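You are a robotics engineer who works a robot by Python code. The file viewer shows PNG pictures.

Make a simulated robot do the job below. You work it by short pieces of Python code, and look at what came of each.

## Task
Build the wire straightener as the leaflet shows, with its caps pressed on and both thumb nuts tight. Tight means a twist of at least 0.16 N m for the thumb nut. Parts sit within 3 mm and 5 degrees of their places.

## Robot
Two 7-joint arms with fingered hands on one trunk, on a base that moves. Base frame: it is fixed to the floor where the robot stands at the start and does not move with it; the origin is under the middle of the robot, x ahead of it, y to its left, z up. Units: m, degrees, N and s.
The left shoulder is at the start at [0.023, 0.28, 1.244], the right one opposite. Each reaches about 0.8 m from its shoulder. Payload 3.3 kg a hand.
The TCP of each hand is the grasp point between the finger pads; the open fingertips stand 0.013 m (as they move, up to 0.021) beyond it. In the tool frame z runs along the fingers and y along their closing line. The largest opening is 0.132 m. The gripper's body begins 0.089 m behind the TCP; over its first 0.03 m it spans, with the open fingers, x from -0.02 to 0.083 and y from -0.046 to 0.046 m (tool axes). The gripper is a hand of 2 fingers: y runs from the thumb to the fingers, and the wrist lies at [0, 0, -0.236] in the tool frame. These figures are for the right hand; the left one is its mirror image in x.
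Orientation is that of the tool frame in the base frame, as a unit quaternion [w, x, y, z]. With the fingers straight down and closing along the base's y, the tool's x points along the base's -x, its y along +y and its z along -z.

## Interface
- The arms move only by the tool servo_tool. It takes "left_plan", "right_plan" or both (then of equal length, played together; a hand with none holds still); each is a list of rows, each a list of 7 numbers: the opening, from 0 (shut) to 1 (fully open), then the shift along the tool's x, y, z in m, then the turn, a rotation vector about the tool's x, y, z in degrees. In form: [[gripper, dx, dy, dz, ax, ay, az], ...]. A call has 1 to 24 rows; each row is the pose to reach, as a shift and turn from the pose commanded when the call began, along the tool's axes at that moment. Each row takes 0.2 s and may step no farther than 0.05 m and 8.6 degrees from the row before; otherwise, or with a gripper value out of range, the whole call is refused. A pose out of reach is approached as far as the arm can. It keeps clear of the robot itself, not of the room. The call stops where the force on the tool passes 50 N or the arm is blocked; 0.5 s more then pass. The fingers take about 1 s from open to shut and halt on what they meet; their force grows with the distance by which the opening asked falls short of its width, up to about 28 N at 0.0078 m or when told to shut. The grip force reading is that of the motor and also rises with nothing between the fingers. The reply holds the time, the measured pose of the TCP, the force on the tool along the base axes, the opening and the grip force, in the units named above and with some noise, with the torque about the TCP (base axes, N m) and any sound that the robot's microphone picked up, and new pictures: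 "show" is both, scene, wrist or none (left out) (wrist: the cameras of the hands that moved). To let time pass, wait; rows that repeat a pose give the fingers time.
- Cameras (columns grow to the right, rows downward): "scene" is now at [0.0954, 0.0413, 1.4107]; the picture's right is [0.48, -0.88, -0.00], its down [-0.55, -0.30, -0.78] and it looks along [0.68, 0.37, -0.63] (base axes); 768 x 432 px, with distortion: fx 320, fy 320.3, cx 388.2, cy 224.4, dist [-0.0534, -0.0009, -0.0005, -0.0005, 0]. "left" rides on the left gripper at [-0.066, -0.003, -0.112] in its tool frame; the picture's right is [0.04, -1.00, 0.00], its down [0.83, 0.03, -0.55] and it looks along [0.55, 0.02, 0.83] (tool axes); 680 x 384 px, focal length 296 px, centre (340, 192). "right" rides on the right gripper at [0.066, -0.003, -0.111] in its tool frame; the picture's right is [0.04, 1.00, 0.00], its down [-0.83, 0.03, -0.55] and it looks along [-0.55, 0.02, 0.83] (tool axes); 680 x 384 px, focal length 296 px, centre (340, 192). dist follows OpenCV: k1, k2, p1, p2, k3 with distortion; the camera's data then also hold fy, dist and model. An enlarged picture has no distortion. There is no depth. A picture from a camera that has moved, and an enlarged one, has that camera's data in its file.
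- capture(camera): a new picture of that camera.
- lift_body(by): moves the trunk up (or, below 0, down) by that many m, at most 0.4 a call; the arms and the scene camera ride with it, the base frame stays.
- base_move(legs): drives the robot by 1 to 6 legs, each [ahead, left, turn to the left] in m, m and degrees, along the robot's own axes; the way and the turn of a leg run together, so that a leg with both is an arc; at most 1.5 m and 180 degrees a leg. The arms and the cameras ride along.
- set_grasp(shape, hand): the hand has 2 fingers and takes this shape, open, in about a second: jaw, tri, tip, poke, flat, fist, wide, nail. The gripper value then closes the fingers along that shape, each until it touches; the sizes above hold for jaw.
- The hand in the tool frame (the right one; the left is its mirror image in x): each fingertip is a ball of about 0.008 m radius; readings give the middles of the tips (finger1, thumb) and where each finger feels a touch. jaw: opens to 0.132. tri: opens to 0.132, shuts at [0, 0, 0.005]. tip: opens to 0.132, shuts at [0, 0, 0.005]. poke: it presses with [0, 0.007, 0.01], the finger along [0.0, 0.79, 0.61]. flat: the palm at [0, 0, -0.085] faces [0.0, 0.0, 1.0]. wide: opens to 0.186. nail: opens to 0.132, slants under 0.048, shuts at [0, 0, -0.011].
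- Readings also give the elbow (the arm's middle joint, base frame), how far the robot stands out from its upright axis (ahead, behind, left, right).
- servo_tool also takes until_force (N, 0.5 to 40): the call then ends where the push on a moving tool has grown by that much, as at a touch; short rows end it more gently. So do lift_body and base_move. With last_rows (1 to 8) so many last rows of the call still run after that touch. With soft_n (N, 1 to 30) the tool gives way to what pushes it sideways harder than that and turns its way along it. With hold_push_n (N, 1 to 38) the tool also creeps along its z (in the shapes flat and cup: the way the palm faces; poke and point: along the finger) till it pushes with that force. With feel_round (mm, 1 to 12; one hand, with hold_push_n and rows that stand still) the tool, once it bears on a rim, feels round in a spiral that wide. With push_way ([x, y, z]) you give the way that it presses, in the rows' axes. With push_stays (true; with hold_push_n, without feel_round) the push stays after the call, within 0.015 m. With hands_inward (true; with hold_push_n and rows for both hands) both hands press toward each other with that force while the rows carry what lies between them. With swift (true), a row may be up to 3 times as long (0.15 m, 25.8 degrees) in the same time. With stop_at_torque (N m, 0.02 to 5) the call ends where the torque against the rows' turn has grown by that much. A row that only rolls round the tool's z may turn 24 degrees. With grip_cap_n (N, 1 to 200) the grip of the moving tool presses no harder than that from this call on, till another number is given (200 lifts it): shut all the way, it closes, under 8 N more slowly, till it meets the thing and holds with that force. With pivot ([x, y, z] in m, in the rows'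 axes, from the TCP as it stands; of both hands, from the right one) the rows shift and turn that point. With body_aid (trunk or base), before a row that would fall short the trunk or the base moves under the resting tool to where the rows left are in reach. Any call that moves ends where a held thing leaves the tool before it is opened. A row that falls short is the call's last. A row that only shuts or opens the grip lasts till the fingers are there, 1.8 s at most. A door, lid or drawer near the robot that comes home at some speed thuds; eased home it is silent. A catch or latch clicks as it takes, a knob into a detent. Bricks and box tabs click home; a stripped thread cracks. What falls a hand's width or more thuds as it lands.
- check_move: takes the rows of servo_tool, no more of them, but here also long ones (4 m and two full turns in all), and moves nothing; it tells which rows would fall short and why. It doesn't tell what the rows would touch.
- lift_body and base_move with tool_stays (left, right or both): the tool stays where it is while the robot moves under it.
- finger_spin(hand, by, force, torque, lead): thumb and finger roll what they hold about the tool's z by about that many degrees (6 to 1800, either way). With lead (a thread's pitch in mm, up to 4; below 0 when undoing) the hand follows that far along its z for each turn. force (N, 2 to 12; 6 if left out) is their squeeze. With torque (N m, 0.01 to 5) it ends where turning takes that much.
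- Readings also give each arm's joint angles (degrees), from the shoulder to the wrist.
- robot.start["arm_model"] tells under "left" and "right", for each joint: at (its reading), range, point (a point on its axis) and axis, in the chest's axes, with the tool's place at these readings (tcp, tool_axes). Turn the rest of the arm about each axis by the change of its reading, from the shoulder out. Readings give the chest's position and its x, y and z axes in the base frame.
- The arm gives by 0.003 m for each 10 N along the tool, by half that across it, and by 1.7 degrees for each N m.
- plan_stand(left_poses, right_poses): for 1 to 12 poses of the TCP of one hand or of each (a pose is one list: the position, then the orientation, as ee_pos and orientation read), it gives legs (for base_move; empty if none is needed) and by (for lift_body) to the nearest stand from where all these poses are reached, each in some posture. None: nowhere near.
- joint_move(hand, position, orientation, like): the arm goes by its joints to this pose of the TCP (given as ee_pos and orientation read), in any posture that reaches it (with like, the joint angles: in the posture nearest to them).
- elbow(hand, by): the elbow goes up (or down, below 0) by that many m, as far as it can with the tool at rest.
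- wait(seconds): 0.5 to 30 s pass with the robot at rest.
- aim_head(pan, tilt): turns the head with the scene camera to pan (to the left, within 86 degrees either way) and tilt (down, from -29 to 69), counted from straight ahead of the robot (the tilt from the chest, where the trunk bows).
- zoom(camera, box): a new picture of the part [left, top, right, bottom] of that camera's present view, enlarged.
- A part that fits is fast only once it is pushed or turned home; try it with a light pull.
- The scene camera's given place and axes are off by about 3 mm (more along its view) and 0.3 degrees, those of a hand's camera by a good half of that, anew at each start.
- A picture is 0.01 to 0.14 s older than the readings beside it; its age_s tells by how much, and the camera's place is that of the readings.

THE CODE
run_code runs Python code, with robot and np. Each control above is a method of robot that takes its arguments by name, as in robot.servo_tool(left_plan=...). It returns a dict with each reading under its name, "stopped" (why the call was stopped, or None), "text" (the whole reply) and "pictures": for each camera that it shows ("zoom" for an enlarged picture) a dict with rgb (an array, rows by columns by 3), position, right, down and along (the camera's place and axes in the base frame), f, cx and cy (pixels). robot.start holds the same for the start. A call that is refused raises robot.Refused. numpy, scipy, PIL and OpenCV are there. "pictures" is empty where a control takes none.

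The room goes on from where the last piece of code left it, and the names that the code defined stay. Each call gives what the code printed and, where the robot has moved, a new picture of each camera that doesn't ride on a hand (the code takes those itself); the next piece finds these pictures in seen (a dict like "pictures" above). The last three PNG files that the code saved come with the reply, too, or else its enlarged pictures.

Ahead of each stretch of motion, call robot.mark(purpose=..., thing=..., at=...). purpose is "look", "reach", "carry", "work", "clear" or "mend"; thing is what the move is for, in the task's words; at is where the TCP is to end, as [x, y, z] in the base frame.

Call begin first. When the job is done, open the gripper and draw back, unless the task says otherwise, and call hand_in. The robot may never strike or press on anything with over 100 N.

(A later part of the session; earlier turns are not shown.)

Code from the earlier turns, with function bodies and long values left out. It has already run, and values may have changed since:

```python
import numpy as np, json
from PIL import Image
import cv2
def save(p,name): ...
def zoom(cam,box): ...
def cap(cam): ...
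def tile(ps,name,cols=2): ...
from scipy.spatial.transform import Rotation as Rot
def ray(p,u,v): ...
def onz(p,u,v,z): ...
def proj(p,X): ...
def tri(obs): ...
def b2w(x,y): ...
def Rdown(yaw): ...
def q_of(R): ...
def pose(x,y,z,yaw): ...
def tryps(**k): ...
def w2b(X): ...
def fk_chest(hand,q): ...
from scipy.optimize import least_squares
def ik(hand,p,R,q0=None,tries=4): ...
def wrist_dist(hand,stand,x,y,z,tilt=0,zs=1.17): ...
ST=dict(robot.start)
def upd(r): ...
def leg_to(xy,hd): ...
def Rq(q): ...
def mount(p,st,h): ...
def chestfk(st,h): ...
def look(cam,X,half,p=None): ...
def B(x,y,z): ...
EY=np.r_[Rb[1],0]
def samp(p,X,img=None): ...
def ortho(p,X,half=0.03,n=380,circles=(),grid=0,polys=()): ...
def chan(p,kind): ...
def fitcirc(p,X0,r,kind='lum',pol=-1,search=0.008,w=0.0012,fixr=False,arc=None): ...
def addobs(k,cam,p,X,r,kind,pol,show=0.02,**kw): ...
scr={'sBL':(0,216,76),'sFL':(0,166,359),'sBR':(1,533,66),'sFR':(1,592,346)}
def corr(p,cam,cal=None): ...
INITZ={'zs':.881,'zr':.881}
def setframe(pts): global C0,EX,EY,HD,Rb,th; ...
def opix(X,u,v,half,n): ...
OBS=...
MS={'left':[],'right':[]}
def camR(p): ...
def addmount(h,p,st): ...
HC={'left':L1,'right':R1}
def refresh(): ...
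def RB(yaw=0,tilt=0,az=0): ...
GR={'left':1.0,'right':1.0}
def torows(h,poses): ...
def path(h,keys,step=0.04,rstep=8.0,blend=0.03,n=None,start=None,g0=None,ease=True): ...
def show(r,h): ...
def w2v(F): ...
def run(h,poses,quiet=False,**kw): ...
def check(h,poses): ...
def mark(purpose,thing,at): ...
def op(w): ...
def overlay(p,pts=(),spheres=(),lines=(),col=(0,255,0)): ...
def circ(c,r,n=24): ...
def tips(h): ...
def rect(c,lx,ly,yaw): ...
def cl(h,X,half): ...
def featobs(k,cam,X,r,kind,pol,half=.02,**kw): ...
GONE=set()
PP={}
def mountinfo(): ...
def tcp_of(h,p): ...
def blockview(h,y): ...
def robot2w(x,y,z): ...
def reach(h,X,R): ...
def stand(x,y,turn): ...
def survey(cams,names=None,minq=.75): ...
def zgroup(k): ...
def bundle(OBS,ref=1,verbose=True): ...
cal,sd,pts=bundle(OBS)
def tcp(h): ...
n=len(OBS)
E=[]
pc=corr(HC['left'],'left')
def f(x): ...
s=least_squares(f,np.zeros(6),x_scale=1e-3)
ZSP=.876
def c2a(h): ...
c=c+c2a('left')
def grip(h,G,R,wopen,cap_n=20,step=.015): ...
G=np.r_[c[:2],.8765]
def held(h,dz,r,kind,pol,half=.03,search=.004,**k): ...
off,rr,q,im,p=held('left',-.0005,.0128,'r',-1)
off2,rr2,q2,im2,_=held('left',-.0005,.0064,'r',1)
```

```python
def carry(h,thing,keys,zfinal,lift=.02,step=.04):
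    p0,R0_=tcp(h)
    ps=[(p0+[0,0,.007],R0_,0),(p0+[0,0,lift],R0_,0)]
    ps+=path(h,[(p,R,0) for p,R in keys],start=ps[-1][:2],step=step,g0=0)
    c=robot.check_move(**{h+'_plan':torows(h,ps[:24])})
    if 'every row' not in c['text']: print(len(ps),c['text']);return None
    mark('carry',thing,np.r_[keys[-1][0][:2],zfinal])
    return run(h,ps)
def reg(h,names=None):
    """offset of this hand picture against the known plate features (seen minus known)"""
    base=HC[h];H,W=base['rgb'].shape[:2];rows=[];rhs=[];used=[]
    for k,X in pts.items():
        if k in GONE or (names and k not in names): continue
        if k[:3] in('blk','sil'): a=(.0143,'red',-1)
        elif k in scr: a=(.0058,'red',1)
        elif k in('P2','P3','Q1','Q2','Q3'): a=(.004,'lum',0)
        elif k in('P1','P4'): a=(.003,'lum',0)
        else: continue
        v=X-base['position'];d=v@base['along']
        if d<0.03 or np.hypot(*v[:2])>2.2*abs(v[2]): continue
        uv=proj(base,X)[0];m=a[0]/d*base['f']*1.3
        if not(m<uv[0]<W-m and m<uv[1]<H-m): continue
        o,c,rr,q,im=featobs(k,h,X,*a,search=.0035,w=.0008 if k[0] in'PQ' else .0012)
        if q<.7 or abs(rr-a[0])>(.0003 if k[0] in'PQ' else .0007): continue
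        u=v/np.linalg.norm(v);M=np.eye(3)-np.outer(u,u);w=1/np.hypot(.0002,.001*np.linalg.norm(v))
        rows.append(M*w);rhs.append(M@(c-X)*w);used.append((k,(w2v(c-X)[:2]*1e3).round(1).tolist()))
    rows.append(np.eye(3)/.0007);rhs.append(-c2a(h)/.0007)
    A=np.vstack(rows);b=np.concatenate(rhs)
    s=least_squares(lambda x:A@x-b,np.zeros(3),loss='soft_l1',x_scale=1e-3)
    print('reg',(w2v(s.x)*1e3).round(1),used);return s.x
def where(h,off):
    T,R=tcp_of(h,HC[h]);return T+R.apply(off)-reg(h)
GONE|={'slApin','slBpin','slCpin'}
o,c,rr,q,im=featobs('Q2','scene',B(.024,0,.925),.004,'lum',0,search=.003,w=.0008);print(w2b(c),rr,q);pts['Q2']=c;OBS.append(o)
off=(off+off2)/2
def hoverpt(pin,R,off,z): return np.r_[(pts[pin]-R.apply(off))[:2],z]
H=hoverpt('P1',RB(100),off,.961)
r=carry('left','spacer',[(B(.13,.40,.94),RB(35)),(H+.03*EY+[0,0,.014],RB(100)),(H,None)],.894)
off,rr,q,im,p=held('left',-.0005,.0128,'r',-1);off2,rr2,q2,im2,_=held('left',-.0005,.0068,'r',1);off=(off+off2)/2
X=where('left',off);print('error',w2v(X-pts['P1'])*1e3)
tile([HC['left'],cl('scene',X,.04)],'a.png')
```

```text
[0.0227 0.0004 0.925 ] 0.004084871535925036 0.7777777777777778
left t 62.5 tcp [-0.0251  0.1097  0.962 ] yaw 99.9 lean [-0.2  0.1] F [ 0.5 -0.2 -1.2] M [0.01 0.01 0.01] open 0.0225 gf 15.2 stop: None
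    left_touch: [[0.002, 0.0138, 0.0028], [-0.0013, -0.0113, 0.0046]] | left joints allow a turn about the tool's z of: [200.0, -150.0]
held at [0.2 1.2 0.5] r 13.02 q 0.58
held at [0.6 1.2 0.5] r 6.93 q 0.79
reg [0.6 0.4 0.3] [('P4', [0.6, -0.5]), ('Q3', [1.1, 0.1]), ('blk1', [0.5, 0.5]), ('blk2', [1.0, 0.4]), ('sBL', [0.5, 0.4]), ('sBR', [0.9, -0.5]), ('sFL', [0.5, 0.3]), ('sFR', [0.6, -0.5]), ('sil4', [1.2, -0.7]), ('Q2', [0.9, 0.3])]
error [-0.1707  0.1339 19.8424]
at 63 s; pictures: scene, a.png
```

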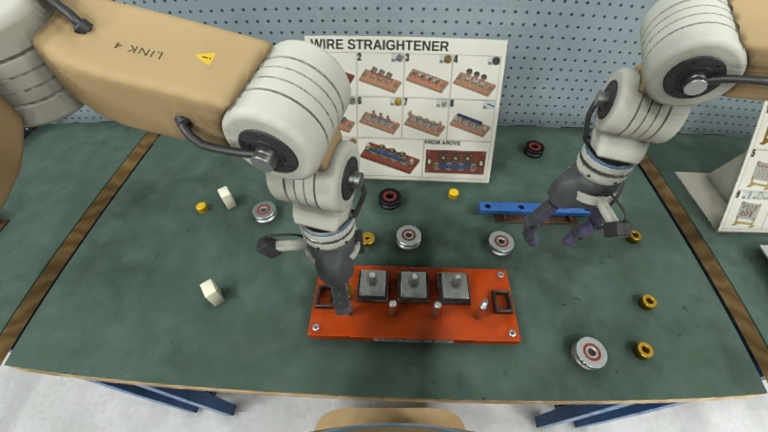

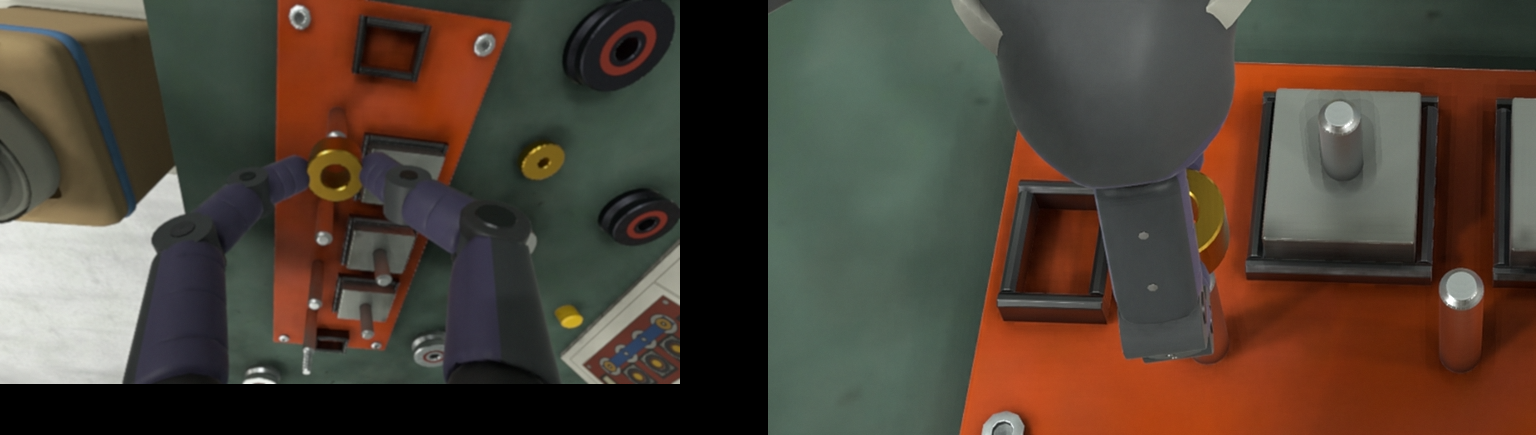

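```python
def lower(h,d_xy,zend,uf=5,first=.003,stepz=.005,R=None,**kw):
    T,R0_=tcp(h);R=R or R0_;T1=T+np.r_[d_xy[:2],-first]
    n=min(23,max(1,int(np.ceil((T1[2]-zend)/stepz))))
    ps=[(T1,R,0)]+[(np.r_[T1[:2],z],R,0) for z in np.linspace(T1[2],zend,n+1)[1:]]
    return run(h,ps,until_force=uf,**kw)
r=lower('left',pts['P1']-X,.892)
tile([HC['left'],cl('left',tcp('left')[0],.035)],'a.png')
```

```text
left t 66.3 tcp [-0.0251  0.1097  0.8939] yaw 99.9 lean [-0.2  0.2] F [-0.2  0.4  1.2] M [ 0.04 -0.01 -0.02] open 0.0226 gf 15.4 stop: stopped in row 15 (left hand): the force on the tool changed by as much as was asked; the commanded pose now lies on the row's line, as far along as the tool got
    left_touch: [[0.0003, 0.0147, 0.0047], [-0.0015, -0.0106, 0.004]] | left joints allow a turn about the tool's z of: [200.0, -150.0] | stopped in row 15 (left hand): the force on the tool changed by as much as was asked; the commanded pose now lies on the row's line, as far along as the tool got
at 66 s; pictures: scene, a.png
```

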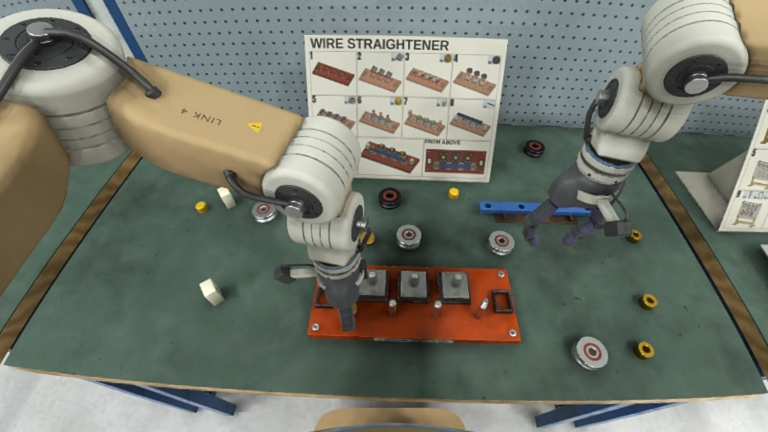

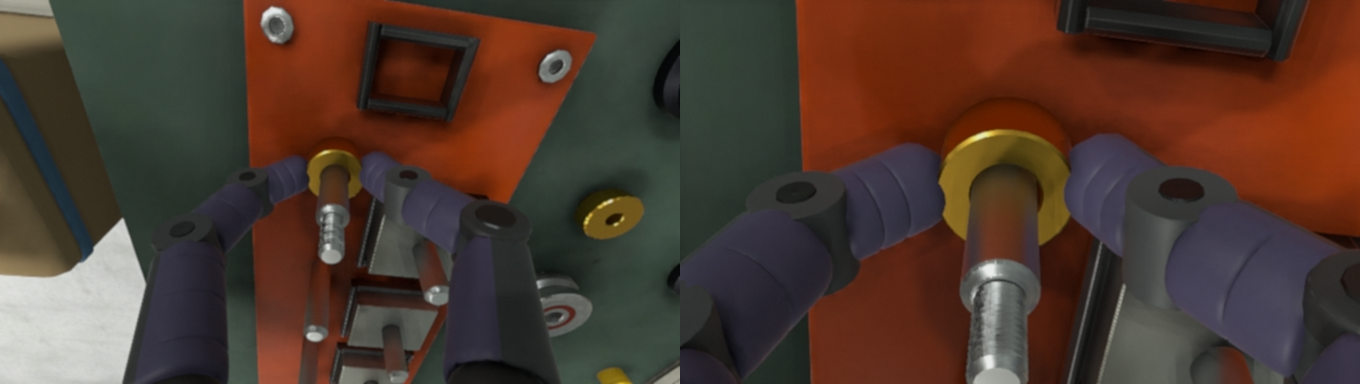

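```python
def release(h,thing,w,keys,up=None):
    T,R=tcp(h);mark('clear',thing,keys[-1][0])
    ps=[(T,R,op(w))]+path(h,[(np.r_[T[:2],up],None,op(w))]+keys,g0=op(w),blend=.015)
    c=robot.check_move(**{h+'_plan':torows(h,ps[:24])})
    if 'every row' not in c['text']: print(len(ps),c['text']);return None
    return run(h,ps)
r=release('left','spacer',.036,[(B(.12,.22,.99),RB(80),op(.06))],up=.975)
def approach(h,thing,X,R,w,via=None,hz=.028,step=.04):
    keys=(via or [])+[(X+[0,0,hz+.04],R,op(w)),(X+[0,0,hz],None,op(w))]
    ps=path(h,keys,step=step)
    c=robot.check_move(**{h+'_plan':torows(h,(ps+[(X,R,op(w))])[:24])})
    if 'every row' not in c['text']: print(len(ps),c['text']);return None
    mark('reach',thing,X);return run(h,ps)
def seepart(h,X,r,kind,pol,**k):
    o,c,rr,q,im=featobs('x',h,X,r,kind,pol,half=max(.03,r*2),search=.006,**k);c=c+c2a(h);print('part',w2b(c),'was',w2b(X),round(rr*1e3,2),round(q,2));return c,q,im
r=approach('right','spacer',PP['sp2'],RB(90),.046)
if r:
    c,q,im=seepart('right',PP['sp2'],.0128,'r',-1);tile([HC['right'],im],'a.png')
```

```text
left t 69.5 tcp [0.1195 0.2199 0.9905] yaw 80.1 lean [ 0.1 -0.1] F [0.4 0.1 0.4] M [-0.04  0.02  0.01] open 0.0602 gf 0.1 stop: None
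    left joints allow a turn about the tool's z of: [150.0, -210.0]
right t 72.6 tcp [ 0.1572 -0.4683  0.9039] yaw 90.3 lean [-0.1 -0.1] F [0.1 0.2 0. ] M [0.01 0.01 0.  ] open 0.0444 gf 0.1 stop: None
    right joints allow a turn about the tool's z of: [260.0, -100.0]
part [ 0.1574 -0.4649  0.8758] was [ 0.157  -0.4672  0.876 ] 12.87 0.67
at 73 s; pictures: scene, a.png
```

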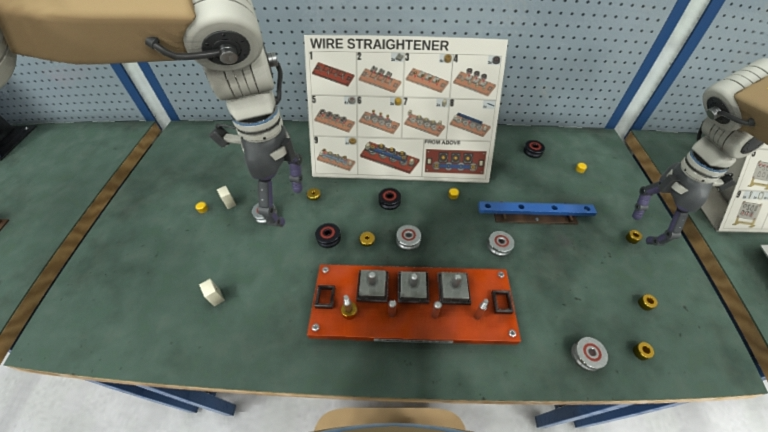

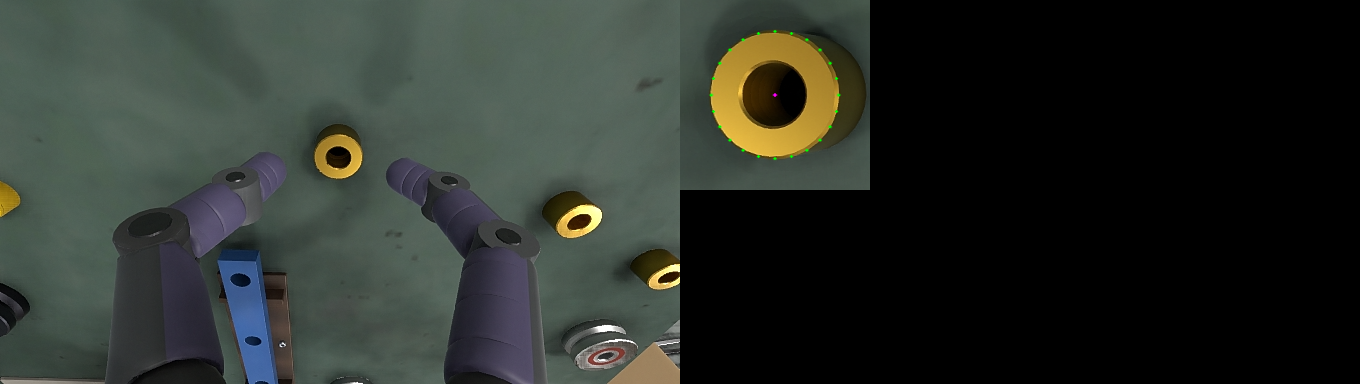

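```python
def spacer_off(h):
    a,rr,q,im,p=held(h,-.0005,.0128,'r',-1);b,rr2,q2,im2,_=held(h,-.0005,.0068,'r',1);return (a+b)/2,[p,np.hstack([im,im2])]
G=np.r_[c[:2]-.0005*EY[:2],.8765];r=grip('right',G,RB(90),.038,15)
off,ims=spacer_off('right')
if .019<r['right_opening']<.028:
    H=hoverpt('P2',RB(90),off,.945)
    r=carry('right','spacer',[(B(.13,-.42,.945),None),(H-.04*EY+[0,0,.03],RB(90)),(H,None)],.894)
    if r:
        off,ims=spacer_off('right');X=where('right',off);print('error',w2v(X-pts['P2'])*1e3)
tile(ims+[HC['right']],'a.png')
```

```text
right t 75.6 tcp [ 0.1568 -0.4631  0.877 ] yaw 89.7 lean [0.3 0. ] F [ 0.7 -0.1 -0.9] M [-0.01  0.01 -0.01] open 0.0213 gf 15.5 stop: None
    right_touch: [[-0.0003, 0.0129, 0.0051], [-0.0001, -0.0119, 0.0047]] | right joints allow a turn about the tool's z of: [260.0, -100.0]
held at [-1.6 -0.3  0.5] r 12.72 q 0.69
held at [-1.6 -0.3  0.5] r 6.99 q 0.76
right t 77.0 tcp [ 0.1368 -0.4311  0.931 ] yaw 89.8 lean [ 0.6 -0.1] F [0.2 0.8 0.1] M [ 0.02 -0.04  0.  ] open 0.0 gf 1.9 stop: stopped in row 6 (right hand): the held thing left the tool; the commanded pose is now the measured one
    right joints allow a turn about the tool's z of: [250.0, -110.0] | stopped in row 6 (right hand): the held thing left the tool; the commanded pose is now the measured one
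held at [4.1 1.1 0.5] r 12.82 q 0.49
held at [1.8 0.7 0.5] r 7.86 q 0.44
reg [0.3 2.4 1.1] [('sil3', [-1.0, 4.0]), ('sil4', [0.2, 5.0])]
error [ 161.2017 -471.8212    4.95  ]
at 77 s; pictures: scene, a.png
```

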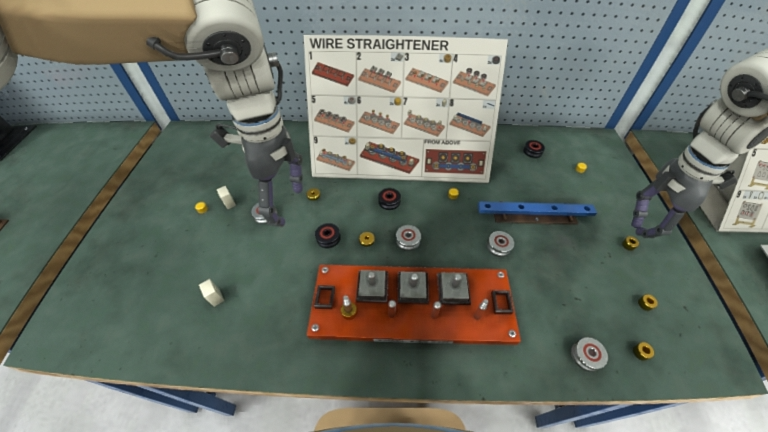

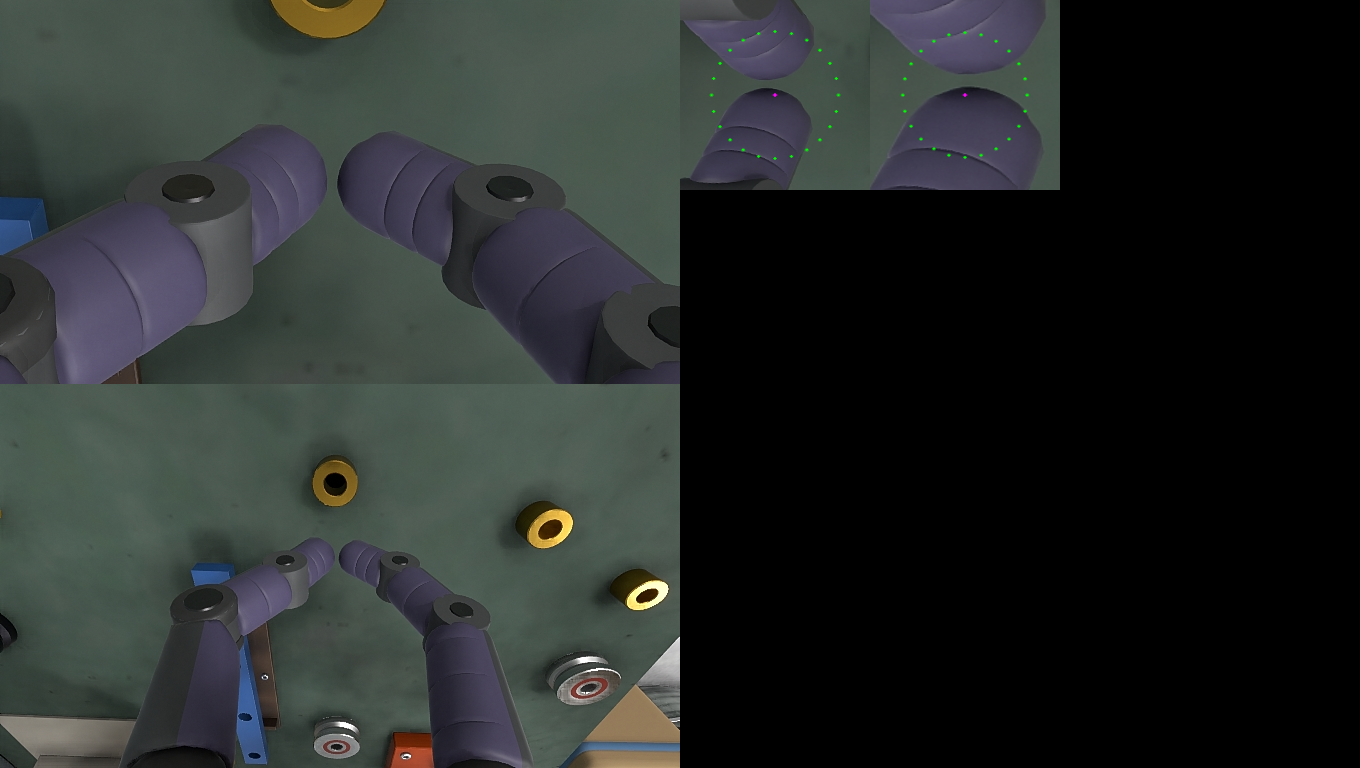

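```python
import os,glob
fs=sorted(glob.glob('*_zoom.png'),key=lambda s:int(s.split('_')[0]));print(fs[-16:]);print([f for f in os.listdir('.') if not f.endswith('.png')][-10:])
tile([np.array(Image.open(f))[::2,::2,:3] for f in fs[-12:]],'a.png',4)
print(r['text'])
```

```text
[]
['now.json', '.link', '.new', '.mark', '.shown', 'printed.txt', 'pics']
Traceback (most recent call last):
  File "code52", line 4, in <module>
    tile([np.array(Image.open(f))[::2,::2,:3] for f in fs[-12:]],'a.png',4)
    ~~~~^^^^^^^^^^^^^^^^^^^^^^^^^^^^^^^^^^^^^^^^^^^^^^^^^^^^^^^^^^^^^^^^^^^
  File "code3", line 4, in tile
    H=max(i.shape[0] for i in ims);W=max(i.shape[1] for i in ims)
ValueError: max() iterable argument is empty
at 77 s; pictures: none, as the robot has not moved
```

```python
fs=sorted(glob.glob('pics/*_zoom.png'),key=lambda s:int(os.path.basename(s).split('_')[0]));print(fs[-16:])
tile([np.array(Image.open(f))[::2,::2,:3] for f in fs[-12:]],'a.png',4)
print(r['text'])
```

```text
['pics/741_zoom.png', 'pics/742_zoom.png', 'pics/743_zoom.png', 'pics/744_zoom.png', 'pics/745_zoom.png', 'pics/746_zoom.png', 'pics/748_zoom.png', 'pics/753_zoom.png', 'pics/763_zoom.png', 'pics/768_zoom.png', 'pics/769_zoom.png', 'pics/774_zoom.png', 'pics/775_zoom.png', 'pics/776_zoom.png', 'pics/777_zoom.png', 'pics/778_zoom.png']
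clock: 77.0
left_ee_pos: [0.4198, 0.5672, 0.9905]
left_orientation: [-0.001, 0.886, -0.464, 0.0]
left_wrist_force: [-0.2, -0.2, 0.1]
left_ft_torque: [0.02, 0.0, 0.01]
left_opening: 0.0602
left_grasp_force: 0.0
left_shape: jaw
left_fingertips: [[-0.0005, 0.0382, 0.0047], [0.0, -0.0389, 0.0039]]
left_joint angles: [113.8, 10.4, -123.2, 79.4, -65.4, 27.1, -33.3]
left_elbow: [0.2128, 0.542, 1.3548]
right_ee_pos: [0.8888, 0.1162, 0.9309]
right_orientation: [-0.005, 0.922, -0.388, 0.002]
right_wrist_force: [-0.4, 0.7, 0.1]
right_ft_torque: [0.04, -0.01, 0.0]
right_opening: 0.0
right_grasp_force: 1.9
right_shape: jaw
right_fingertips: [[0.0, 0.0082, 0.0042], [-0.0001, -0.0095, 0.0048]]
right_joint angles: [103.7, 44.7, -123.8, 63.4, -70.9, 18.5, -68.6]
right_elbow: [0.737, -0.0296, 1.2857]
right joints allow a turn about the tool's z of: [250.0, -110.0]
trunk travel left (down, up): [-0.534, 0.227]
robot x, y, heading: [0.2317, 0.1171, 46.3]
stands out: [0.531, 0.298, 0.38, 0.567]
chest position: [0.2379, 0.12, 1.252]
chest axes: [[0.6891, 0.7244, -0.0182], [-0.7245, 0.6892, 0.0018], [0.0139, 0.0119, 0.9998]]
head pan, tilt: [-0.1, 52.1]
stopped in row 6 (right hand): the held thing left the tool; the commanded pose is now the measured one
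at 77 s; pictures: a.png
```

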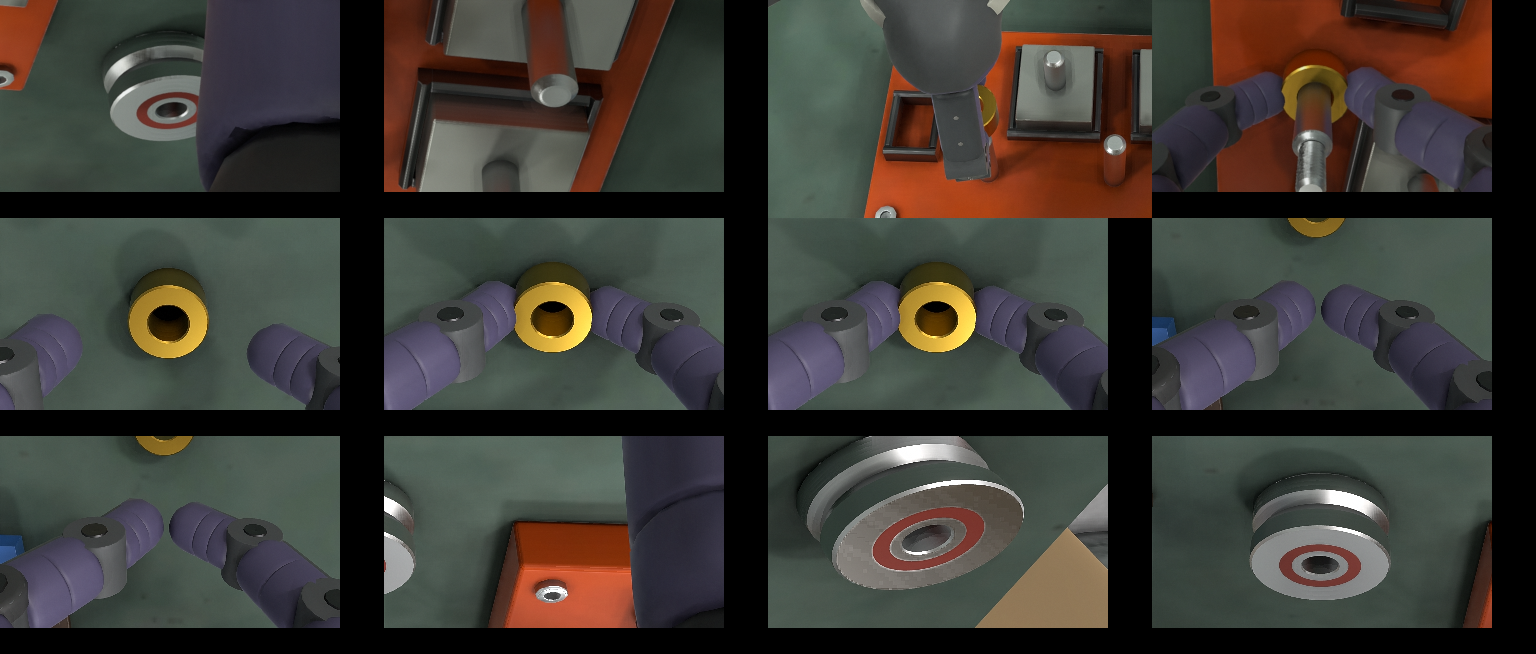

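```python
g=[f for f in glob.glob('pics/*_zoom.png') if 715<int(os.path.basename(f).split('_')[0])<732];print(sorted(g))
def big(f): return cv2.resize(np.array(Image.open(f))[40:330,150:530,:3],None,fx=2,fy=2,interpolation=cv2.INTER_CUBIC)
tile([big('pics/768_zoom.png'),big(sorted(g)[-2])],'a.png')
```

```text
['pics/716_zoom.png', 'pics/717_zoom.png', 'pics/721_zoom.png', 'pics/722_zoom.png', 'pics/725_zoom.png', 'pics/730_zoom.png', 'pics/731_zoom.png']
at 77 s; pictures: a.png
```

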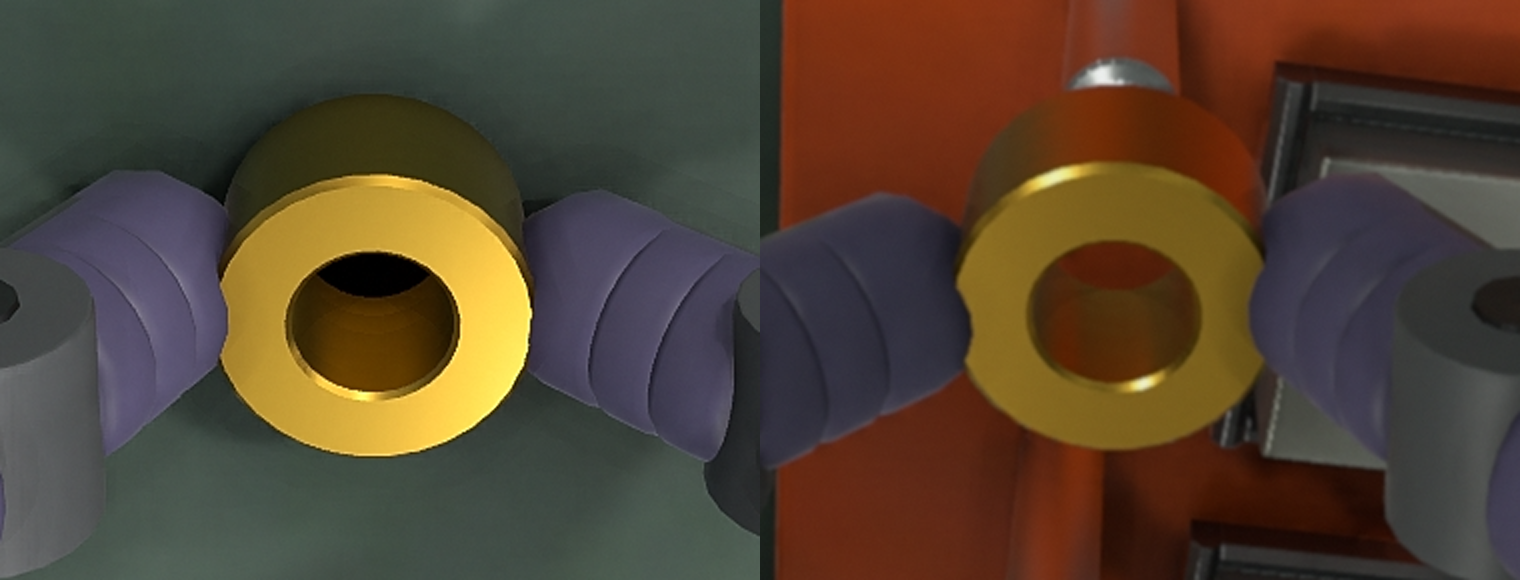

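```python
GR['right']=0.0
Sx=cap('scene');X=onz(corr(Sx,'scene'),631,241,ZSP)
o,c,rr,q,im=featobs('sp2','scene',X,.0128,'r',-1,half=.03,search=.008);print(w2b(c),rr,q);PP['sp2']=c
mark('mend','spacer',c)
T,R=tcp('right')
ps=path('right',[(c+[0,0,.04],RB(90),op(.046)),(c+[0,0,.012],None,op(.046))],step=.015)
r=run('right',ps)
def seeoff(h,ztop,r,kind,pol,X,**k):
    o,c,rr,q,im=featobs('x',h,np.r_[X[:2],ztop],r,kind,pol,half=max(.03,r*2),search=.006,**k)
    T,R=tcp_of(h,HC[h]);print('part from TCP (tool axes, mm)',(R.inv().apply(c-T)*1e3).round(1),'r',round(rr*1e3,2),'q',round(q,2));return c+c2a(h),im
c1,im=seeoff('right',ZSP,.0128,'r',-1,c);c2,im2=seeoff('right',ZSP,.007,'r',1,c);c=(c1+c2)/2;print(w2b(c))
a=cl('right',tcp('right')[0],.03);b=cl('scene',tcp('right')[0],.03)
tile([overlay(a,spheres=[(t,.008) for t in tips('right')],pts=circ(c-[0,0,.0135],.013)+circ(c,.013)),overlay(b,spheres=[(t,.008) for t in tips('right')],pts=circ(PP['sp2']-[0,0,.0135],.013)+circ(PP['sp2'],.013))],'a.png')
```

```text
[ 0.1395 -0.452   0.876 ] 0.012982464610940651 0.8055555555555556
right t 79.0 tcp [ 0.1406 -0.4525  0.8882] yaw 89.8 lean [ 0.1 -0.2] F [-0.4  0.5  0.2] M [ 0.01  0.01 -0.02] open 0.0448 gf 0.1 stop: None
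    right joints allow a turn about the tool's z of: [260.0, -110.0]
part from TCP (tool axes, mm) [-1.9 -0.2 11.5] r 12.82 q 0.65
part from TCP (tool axes, mm) [-2.  -0.  11.5] r 6.58 q 0.75
[ 0.1408 -0.4506  0.8767]
at 79 s; pictures: scene, a.png
```

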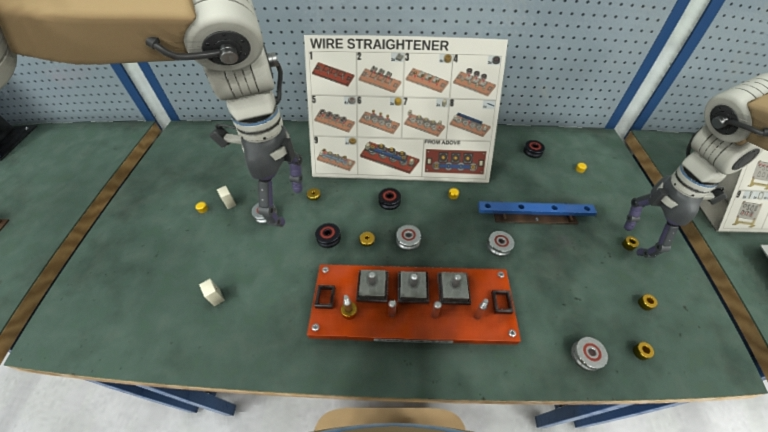

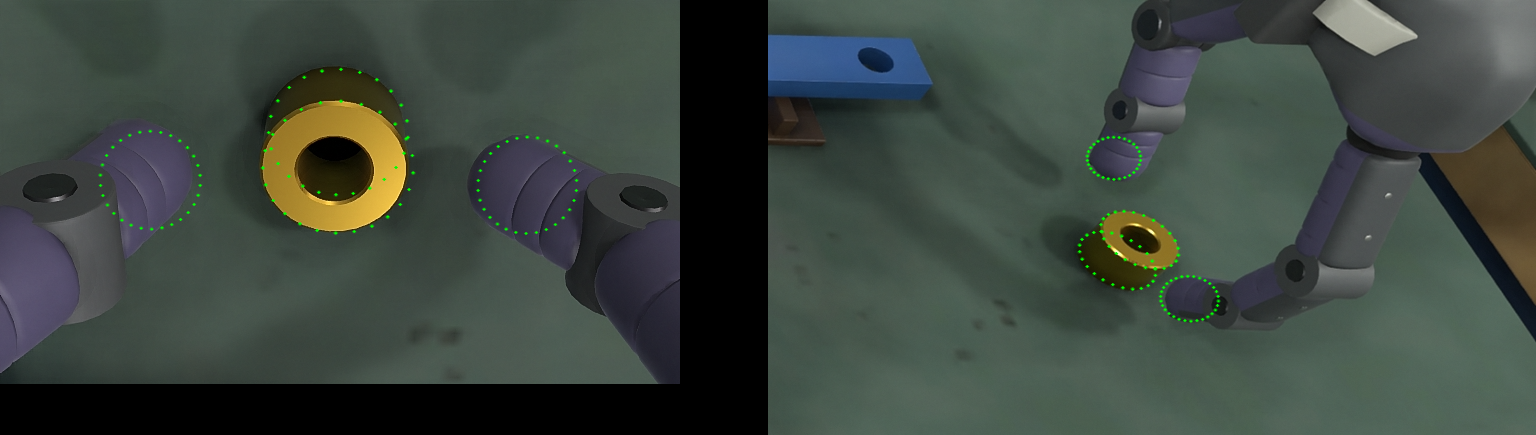

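```python
_zg2=zgroup
def zgroup(k): return 'zsp' if k.startswith('sp') else _zg2(k)
INITZ['zsp']=.876
n=len(OBS);ims=survey(['right','left','scene'])
for k in('sp2','sp3','sp4'):
    for cam in('scene','right'):
        base=HC[cam] if cam!='scene' else Sx;uv=proj(base,PP[k])[0]
        if not(20<uv[0]<base['rgb'].shape[1]-20 and 20<uv[1]<364): continue
        o,c_,rr,q,im=featobs(k,cam,PP[k],.0128,'r',-1,half=.03,search=.005);print(k,cam,w2b(c_),rr,q)
        if q>.6: OBS.append(o)
cal,sd,pts=bundle(OBS);CAL=cal;setframe(pts)
c1,im=seeoff('right',pts['sp2'][2],.0128,'r',-1,c);c2,im2=seeoff('right',pts['sp2'][2],.007,'r',1,c);c=(c1+c2)/2;print(w2b(c),w2b(pts['sp2']))
def tipsc(h):
    p,R=tcp_of(h,HC[h]);t=np.array(ST[h+'_fingertips']);w=(t[0,1]-t[1,1])/2;return [p+R.apply([0,s*w,.005]) for s in(1,-1)]
tile([overlay(cl(h,tcp(h)[0],.03),spheres=[(t,.008) for t in tipsc(h)]) for h in('right','left')],'a.png')
```

```text
Q3 left [-1.1 -0.8]; blk1 left [-1.4 -0.1]; sBL left [-1.3 -0.1]; sil2 left [-1.3 -0.5]; sil4 left [-1.1 -1.3]; Q2 left [-1.2 -0.2]; P1 scene [-0.2  0.1]; P2 scene [-0.2  0.1]; P3 scene [-0.3  0.2]; P4 scene [-0.1  0.1]; Q1 scene [-0.1  0.2]; Q3 scene [-0.1  0.1]; blk1 scene [-0.1  0.1]; blk2 scene [-0.   0.3]; sBL scene [-0.3  0. ]; sBR scene [-0.2  0.1]; sFL scene [-0.2  0. ]; sFR scene [-0.1  0. ]; sil2 scene [-0.1  0.2]; sil3 scene [-0.   0.1]; sil4 scene [-0.3  0.2]; Q2 scene [0.  0.1]; 
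sp2 scene [ 0.1396 -0.4519  0.876 ] 0.013007021928011446 0.8333333333333334
sp2 right [ 0.1414 -0.4504  0.876 ] 0.012821659373418786 0.6527777777777778
sp3 scene [ 0.0084 -0.4299  0.876 ] 0.012943982237670954 0.7777777777777778
sp3 right [ 0.0097 -0.4279  0.876 ] 0.012472346806604343 0.875
sp4 scene [-0.0795 -0.3836  0.876 ] 0.012903904267703452 0.6527777777777778
scene [-3.5  1.1  0.9  1.3 -4.3 -2.4]
left [ 0.9  0.2 -0.1  2.7  0.5  1.8]
right [ 1.1 -0.5 -2.2  0.8 -0.5 -1.1]
{'l0': [-0.4, -0.0, 0.2], 'l1': [0.2, 0.6, -0.3], 'l2': [0.2, 0.2, 0.1], 'l3': [0.3, -0.3, 0.4], 'l4': [-0.2, -0.1, -0.3], 'l5': [-0.0, 0.1, -0.1], 'r6': [1.1, -0.8, 0.2], 'r7': [0.0, -0.3, 0.1], 'r8': [0.3, -0.1, 0.2], 'r9': [-1.2, 0.5, -0.8], 'r10': [-0.1, 0.1, 0.5], 'r11': [-0.2, -0.8, -0.2], 's12': [-0.0, 0.3, -0.0], 's13': [0.0, -0.0, 0.0], 's14': [0.2, -0.0, -0.0], 's15': [0.1, -0.1, 0.0], 's16': [0.1, -0.1, -0.0], 's17': [-0.3, 0.2, 0.0]}
{'P1': [-0.0267, 0.1083, 0.9416], 'P2': [-0.0266, 0.0363, 0.9245], 'P3': [-0.0267, -0.0357, 0.9245], 'P4': [-0.0266, -0.1077, 0.9416], 'Q1': [0.0237, 0.0723, 0.9248], 'Q2': [0.0227, 0.0007, 0.9248], 'Q3': [0.0237, -0.0722, 0.9248], 'blk1': [0.1391, 0.1713, 0.8809], 'blk2': [0.2435, 0.0494, 0.8809], 'blk3': [0.4309, -0.3189, 0.8809], 'sBL': [0.0542, 0.1623, 0.8812], 'sBR': [0.0544, -0.1617, 0.8812], 'sFL': [-0.0548, 0.1622, 0.8812], 'sFR': [-0.0546, -0.1617, 0.8812], 'sil1': [0.1957, 0.3194, 0.8809], 'sil2': [0.139, 0.0081, 0.8809], 'sil3': [-0.084, -0.2865, 0.8809], 'sil4': [0.1298, -0.1763, 0.8809], 'slApin': [0.3285, 0.3433, 0.907], 'slBpin': [-0.1001, 0.4507, 0.907], 'slCpin': [0.1462, -0.3093, 0.907], 'sp2': [0.1399, -0.4512, 0.8761], 'sp3': [0.0087, -0.429, 0.8761], 'sp4': [-0.0791, -0.3829, 0.8761]}
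rms 0.2271294475203416
part from TCP (tool axes, mm) [-1.6  0.5 11.3] r 12.79 q 0.64
part from TCP (tool axes, mm) [-1.8  0.8 11.3] r 6.57 q 0.68
[ 0.1398 -0.4513  0.8768] [ 0.1397 -0.4515  0.8761]
at 79 s; pictures: a.png
```

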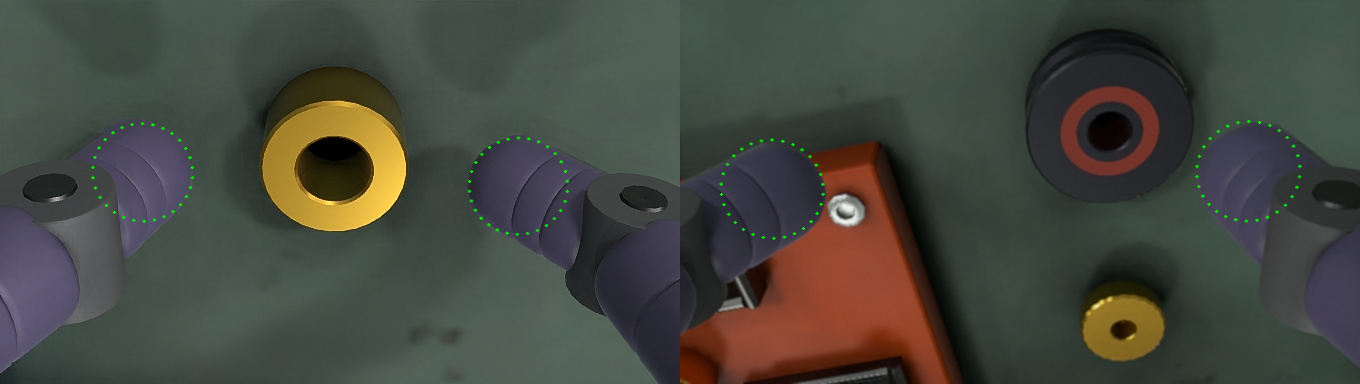

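```python
def spacer_c(h,X):
    c1,im=seeoff(h,ZSP,.0128,'r',-1,X);c2,im2=seeoff(h,ZSP,.007,'r',1,X);return (c1+c2)/2
def settle_grip(h,c,zg,R,w,measure,cap_n,tol=.0007):
    G=np.r_[c[:2],zg];r=run(h,path(h,[(G,R,op(w))],step=.012),quiet=True)
    c=measure(h,c);T,Rn=tcp(h);d=Rn.inv().apply(c-T);d[2]=0;dz=zg-T[2]
    ps=[]
    G=T
    if abs(d[0])>tol or abs(d[1])>.0015 or abs(dz)>.001:
        G=T+Rn.apply(d)+[0,0,dz];ps.append((G,Rn,op(w-.004)));print('trim',(d*1e3).round(1),round(dz*1e3,1))
    ps.append((G,Rn,0.0))
    return run(h,ps,grip_cap_n=cap_n)
r=settle_grip('right',c,.8762,RB(90),.038,spacer_c,8);print(r['right_fingertips'])
off,ims=spacer_off('right');tile(ims,'a.png')
```

```text
part from TCP (tool axes, mm) [-0.   0.2  0.3] r 12.87 q 0.65
part from TCP (tool axes, mm) [-0.4  0.1  0.3] r 6.88 q 0.72
right t 81.4 tcp [ 0.1403 -0.4504  0.8757] yaw 90.2 lean [ 0. -0.] F [-0.8 -0.4  0.1] M [ 0.01 -0.04 -0.02] open 0.022 gf 8.2 stop: None
    left_mean force: [-0.08, -0.07, 0.0] | right_mean force: [0.01, 0.09, 0.16] | right_touch: [[0.0, 0.0123, 0.0047], [-0.0001, -0.0123, 0.0044]] | right joints allow a turn about the tool's z of: [270.0, -110.0]
[[0.0, 0.0174, 0.0054], [0.0004, -0.0199, 0.0043]]
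held at [-0.8 -1.1  0.5] r 12.93 q 0.65
held at [-1.  -0.9  0.5] r 6.61 q 0.67
at 81 s; pictures: scene, a.png
```

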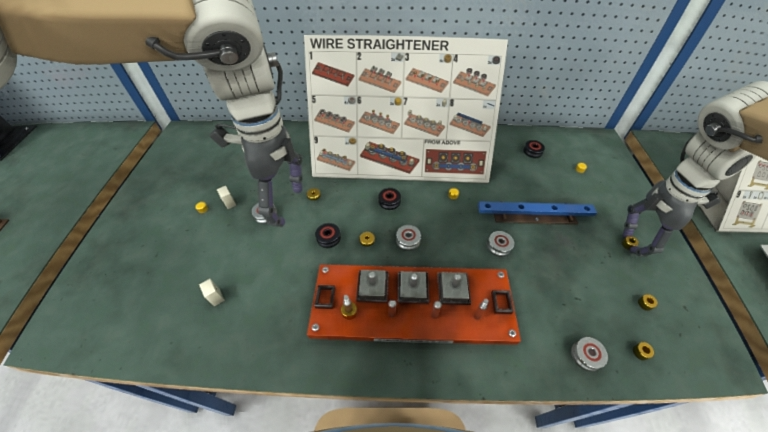

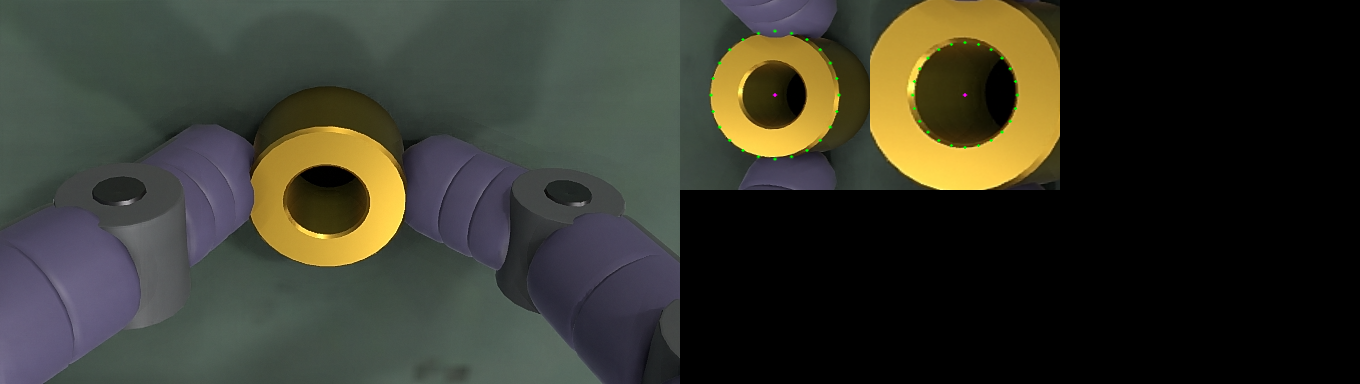

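```python
T,R=tcp('right');mark('carry','spacer',np.r_[pts['P2'][:2],.894])
r=run('right',[(T+[0,0,d],R,0) for d in(.005,.013,.021)]);print(r['right_fingertips'])
off,ims2=spacer_off('right');tile([ims[0],ims2[0]],'a.png')
```

```text
right t 82.7 tcp [ 0.1398 -0.4507  0.8968] yaw 90.2 lean [ 0.  -0.1] F [-1.  -0.3 -0.7] M [-0.01  0.03  0.01] open 0.0219 gf 7.8 stop: None
    right_touch: [[0.0, 0.0128, 0.0052], [-0.0007, -0.0129, 0.0042]] | right joints allow a turn about the tool's z of: [260.0, -110.0]
[[0.0, 0.0174, 0.0054], [0.0004, -0.0199, 0.0043]]
held at [-1.2 -0.8  0.5] r 12.57 q 0.74
held at [-0.8 -0.7  0.5] r 6.62 q 0.71
at 83 s; pictures: scene, a.png
```

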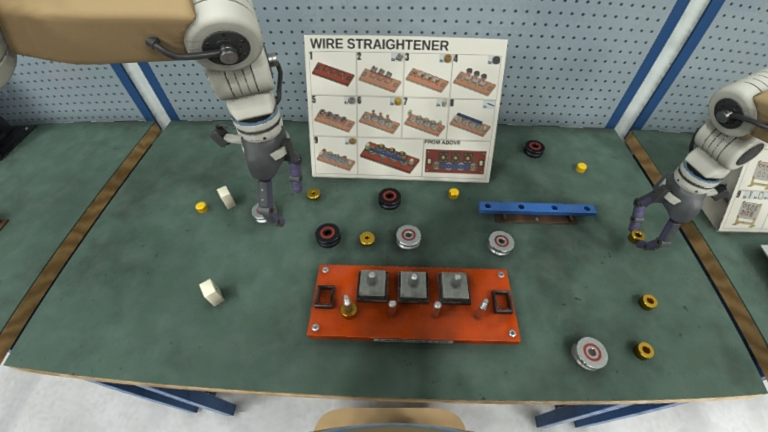

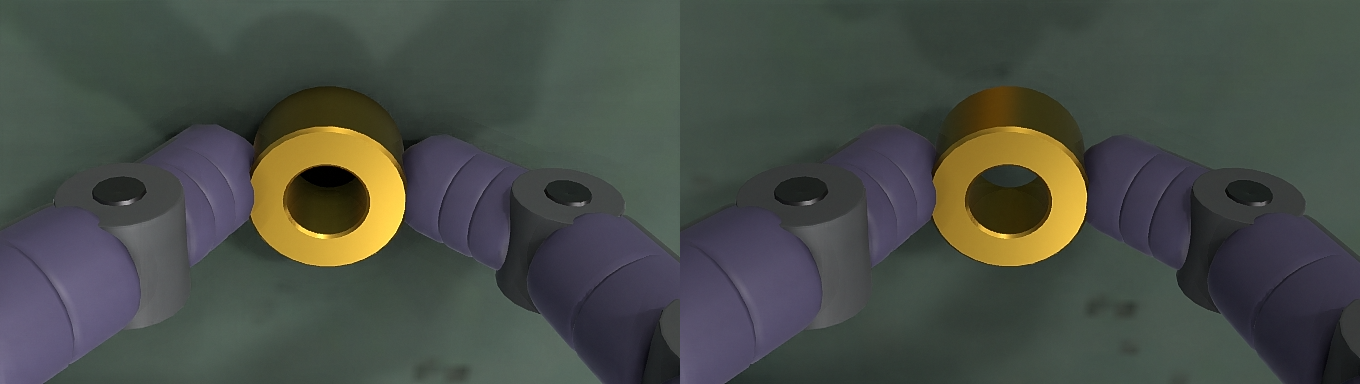

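```python
off=np.array([-.0009,-.0009,.0003])
H=hoverpt('P2',RB(90),off,.945)
ps=path('right',[(B(.12,-.41,.93),None,0),(B(.0,-.17,.972),None,0),(H-.03*EY+[0,0,.025],RB(90),0),(H,None,0)],step=.03)
c_=check('right',ps)
if 'every row' in c_['text']:
    r=run('right',ps)
    if not r['stopped']:
        off,ims=spacer_off('right');X=where('right',off);print('error',w2v(X-pts['P2'])*1e3)
    tile([ims[0],HC['right']],'a.png')
```

```text
20 rows: every row is in reach
right fingertips at the last pose, as now bent (base frame): [[0.432, 0.322, 0.94], [0.457, 0.347, 0.941]]
right t 87.7 tcp [-0.0266  0.036   0.9445] yaw 90.2 lean [ 0.  -0.2] F [-0.   0.1  0. ] M [ 0.    0.   -0.02] open 0.0218 gf 8.1 stop: None
    right_touch: [[0.0001, 0.0118, 0.005], [0.0, -0.0131, 0.0045]] | right joints allow a turn about the tool's z of: [160.0, -100.0]
held at [-1.  -1.2  0.5] r 12.82 q 0.58
held at [-1.3 -0.9  0.5] r 6.93 q 0.83
reg [-0.3  1.5 -0.8] [('P1', [-0.3, 0.5]), ('Q2', [-0.5, 1.3]), ('sBL', [-0.6, 0.7]), ('sFL', [-0.0, 0.7]), ('sil2', [-1.2, 1.4])]
error [ 0.6057  0.1573 19.7834]
at 88 s; pictures: scene, a.png
```

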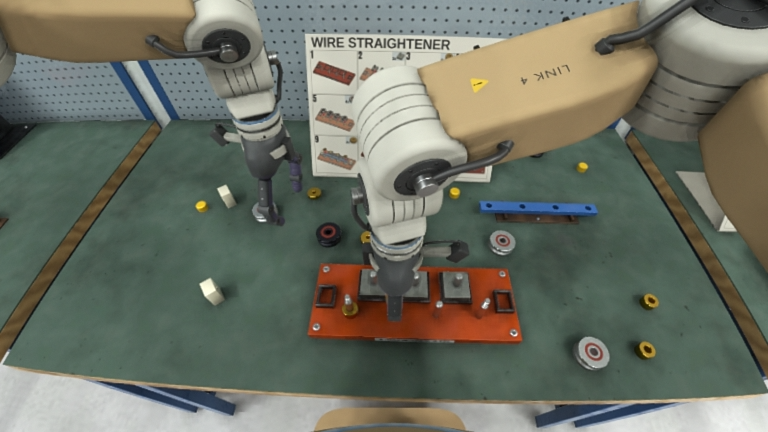

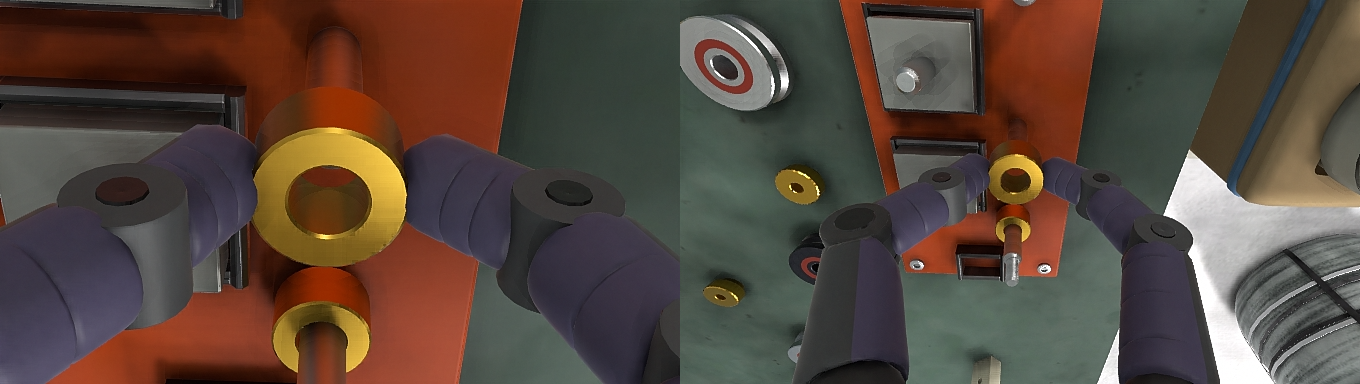

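```python
r=lower('right',pts['P2']-X,.892,uf=4)
tile([HC['right'],cl('right',tcp('right')[0],.035)],'a.png')
if tcp('right')[0][2]<.8965:
    T,R=tcp('right');mark('clear','spacer',T+[0,0,.07])
    def release_to(h,thing,w,up,nxt,X,R,wn,via=(),hz=.012,step=.04):
        """let go, rise, and flow on to just over the next part"""
        T,R0_=tcp(h);U=np.r_[T[:2],up];mark('clear',thing,U)
        ps=[(T,R0_,op(w))]+path(h,[(U-[0,0,.02],None,op(w))],g0=op(w),step=.03,ease=False)
        p2=path(h,[(U,None,op(w))]+list(via)+[(X+[0,0,hz+.05],R,op(wn)),(X+[0,0,hz],None,op(wn))],start=ps[-1][:2],g0=op(w),step=step,blend=.02)
        c=robot.check_move(**{h+'_plan':torows(h,(ps+p2)[:24])})
        if 'every row' not in c['text']: print(len(ps+p2),c['text']);return None
        r=run(h,ps,quiet=True)
        if r['stopped']: show(r,h);return None
        mark('reach',nxt,X);return run(h,p2)
    r=release_to('right','spacer',.035,.975,'spacer',pts['sp3'],RB(90),.046,via=[(B(-.01,-.17,.975),None,None)])
    if r: c=spacer_c('right',pts['sp3']);tile([HC['right'],cl('scene',pts['P2'],.05)],'b.png')
```

```text
right t 90.8 tcp [-0.0271  0.036   0.8929] yaw 90.2 lean [ 0.  -0.1] F [-0.6  0.4  1.9] M [0.02 0.05 0.  ] open 0.0218 gf 7.5 stop: stopped in row 11 (right hand): the force on the tool changed by as much as was asked; the commanded pose now lies on the row's line, as far along as the tool got
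    right_touch: [[0.0004, 0.0121, 0.0045], [-0.0007, -0.0133, 0.004]] | right joints allow a turn about the tool's z of: [160.0, -70.0] | stopped in row 11 (right hand): the force on the tool changed by as much as was asked; the commanded pose now lies on the row's line, as far along as the tool got
right t 97.1 tcp [ 0.0067 -0.4281  0.8869] yaw 89.7 lean [-0.1  0.3] F [-0.3  0.3  0.6] M [0. 0. 0.] open 0.0453 gf 0.1 stop: None
    right joints allow a turn about the tool's z of: [230.0, -120.0]
part from TCP (tool axes, mm) [-0.1 -2.3 10.2] r 12.76 q 0.69
part from TCP (tool axes, mm) [-0.2 -2.2 10.2] r 6.54 q 0.82
at 97 s; pictures: scene, a.png, b.png
```

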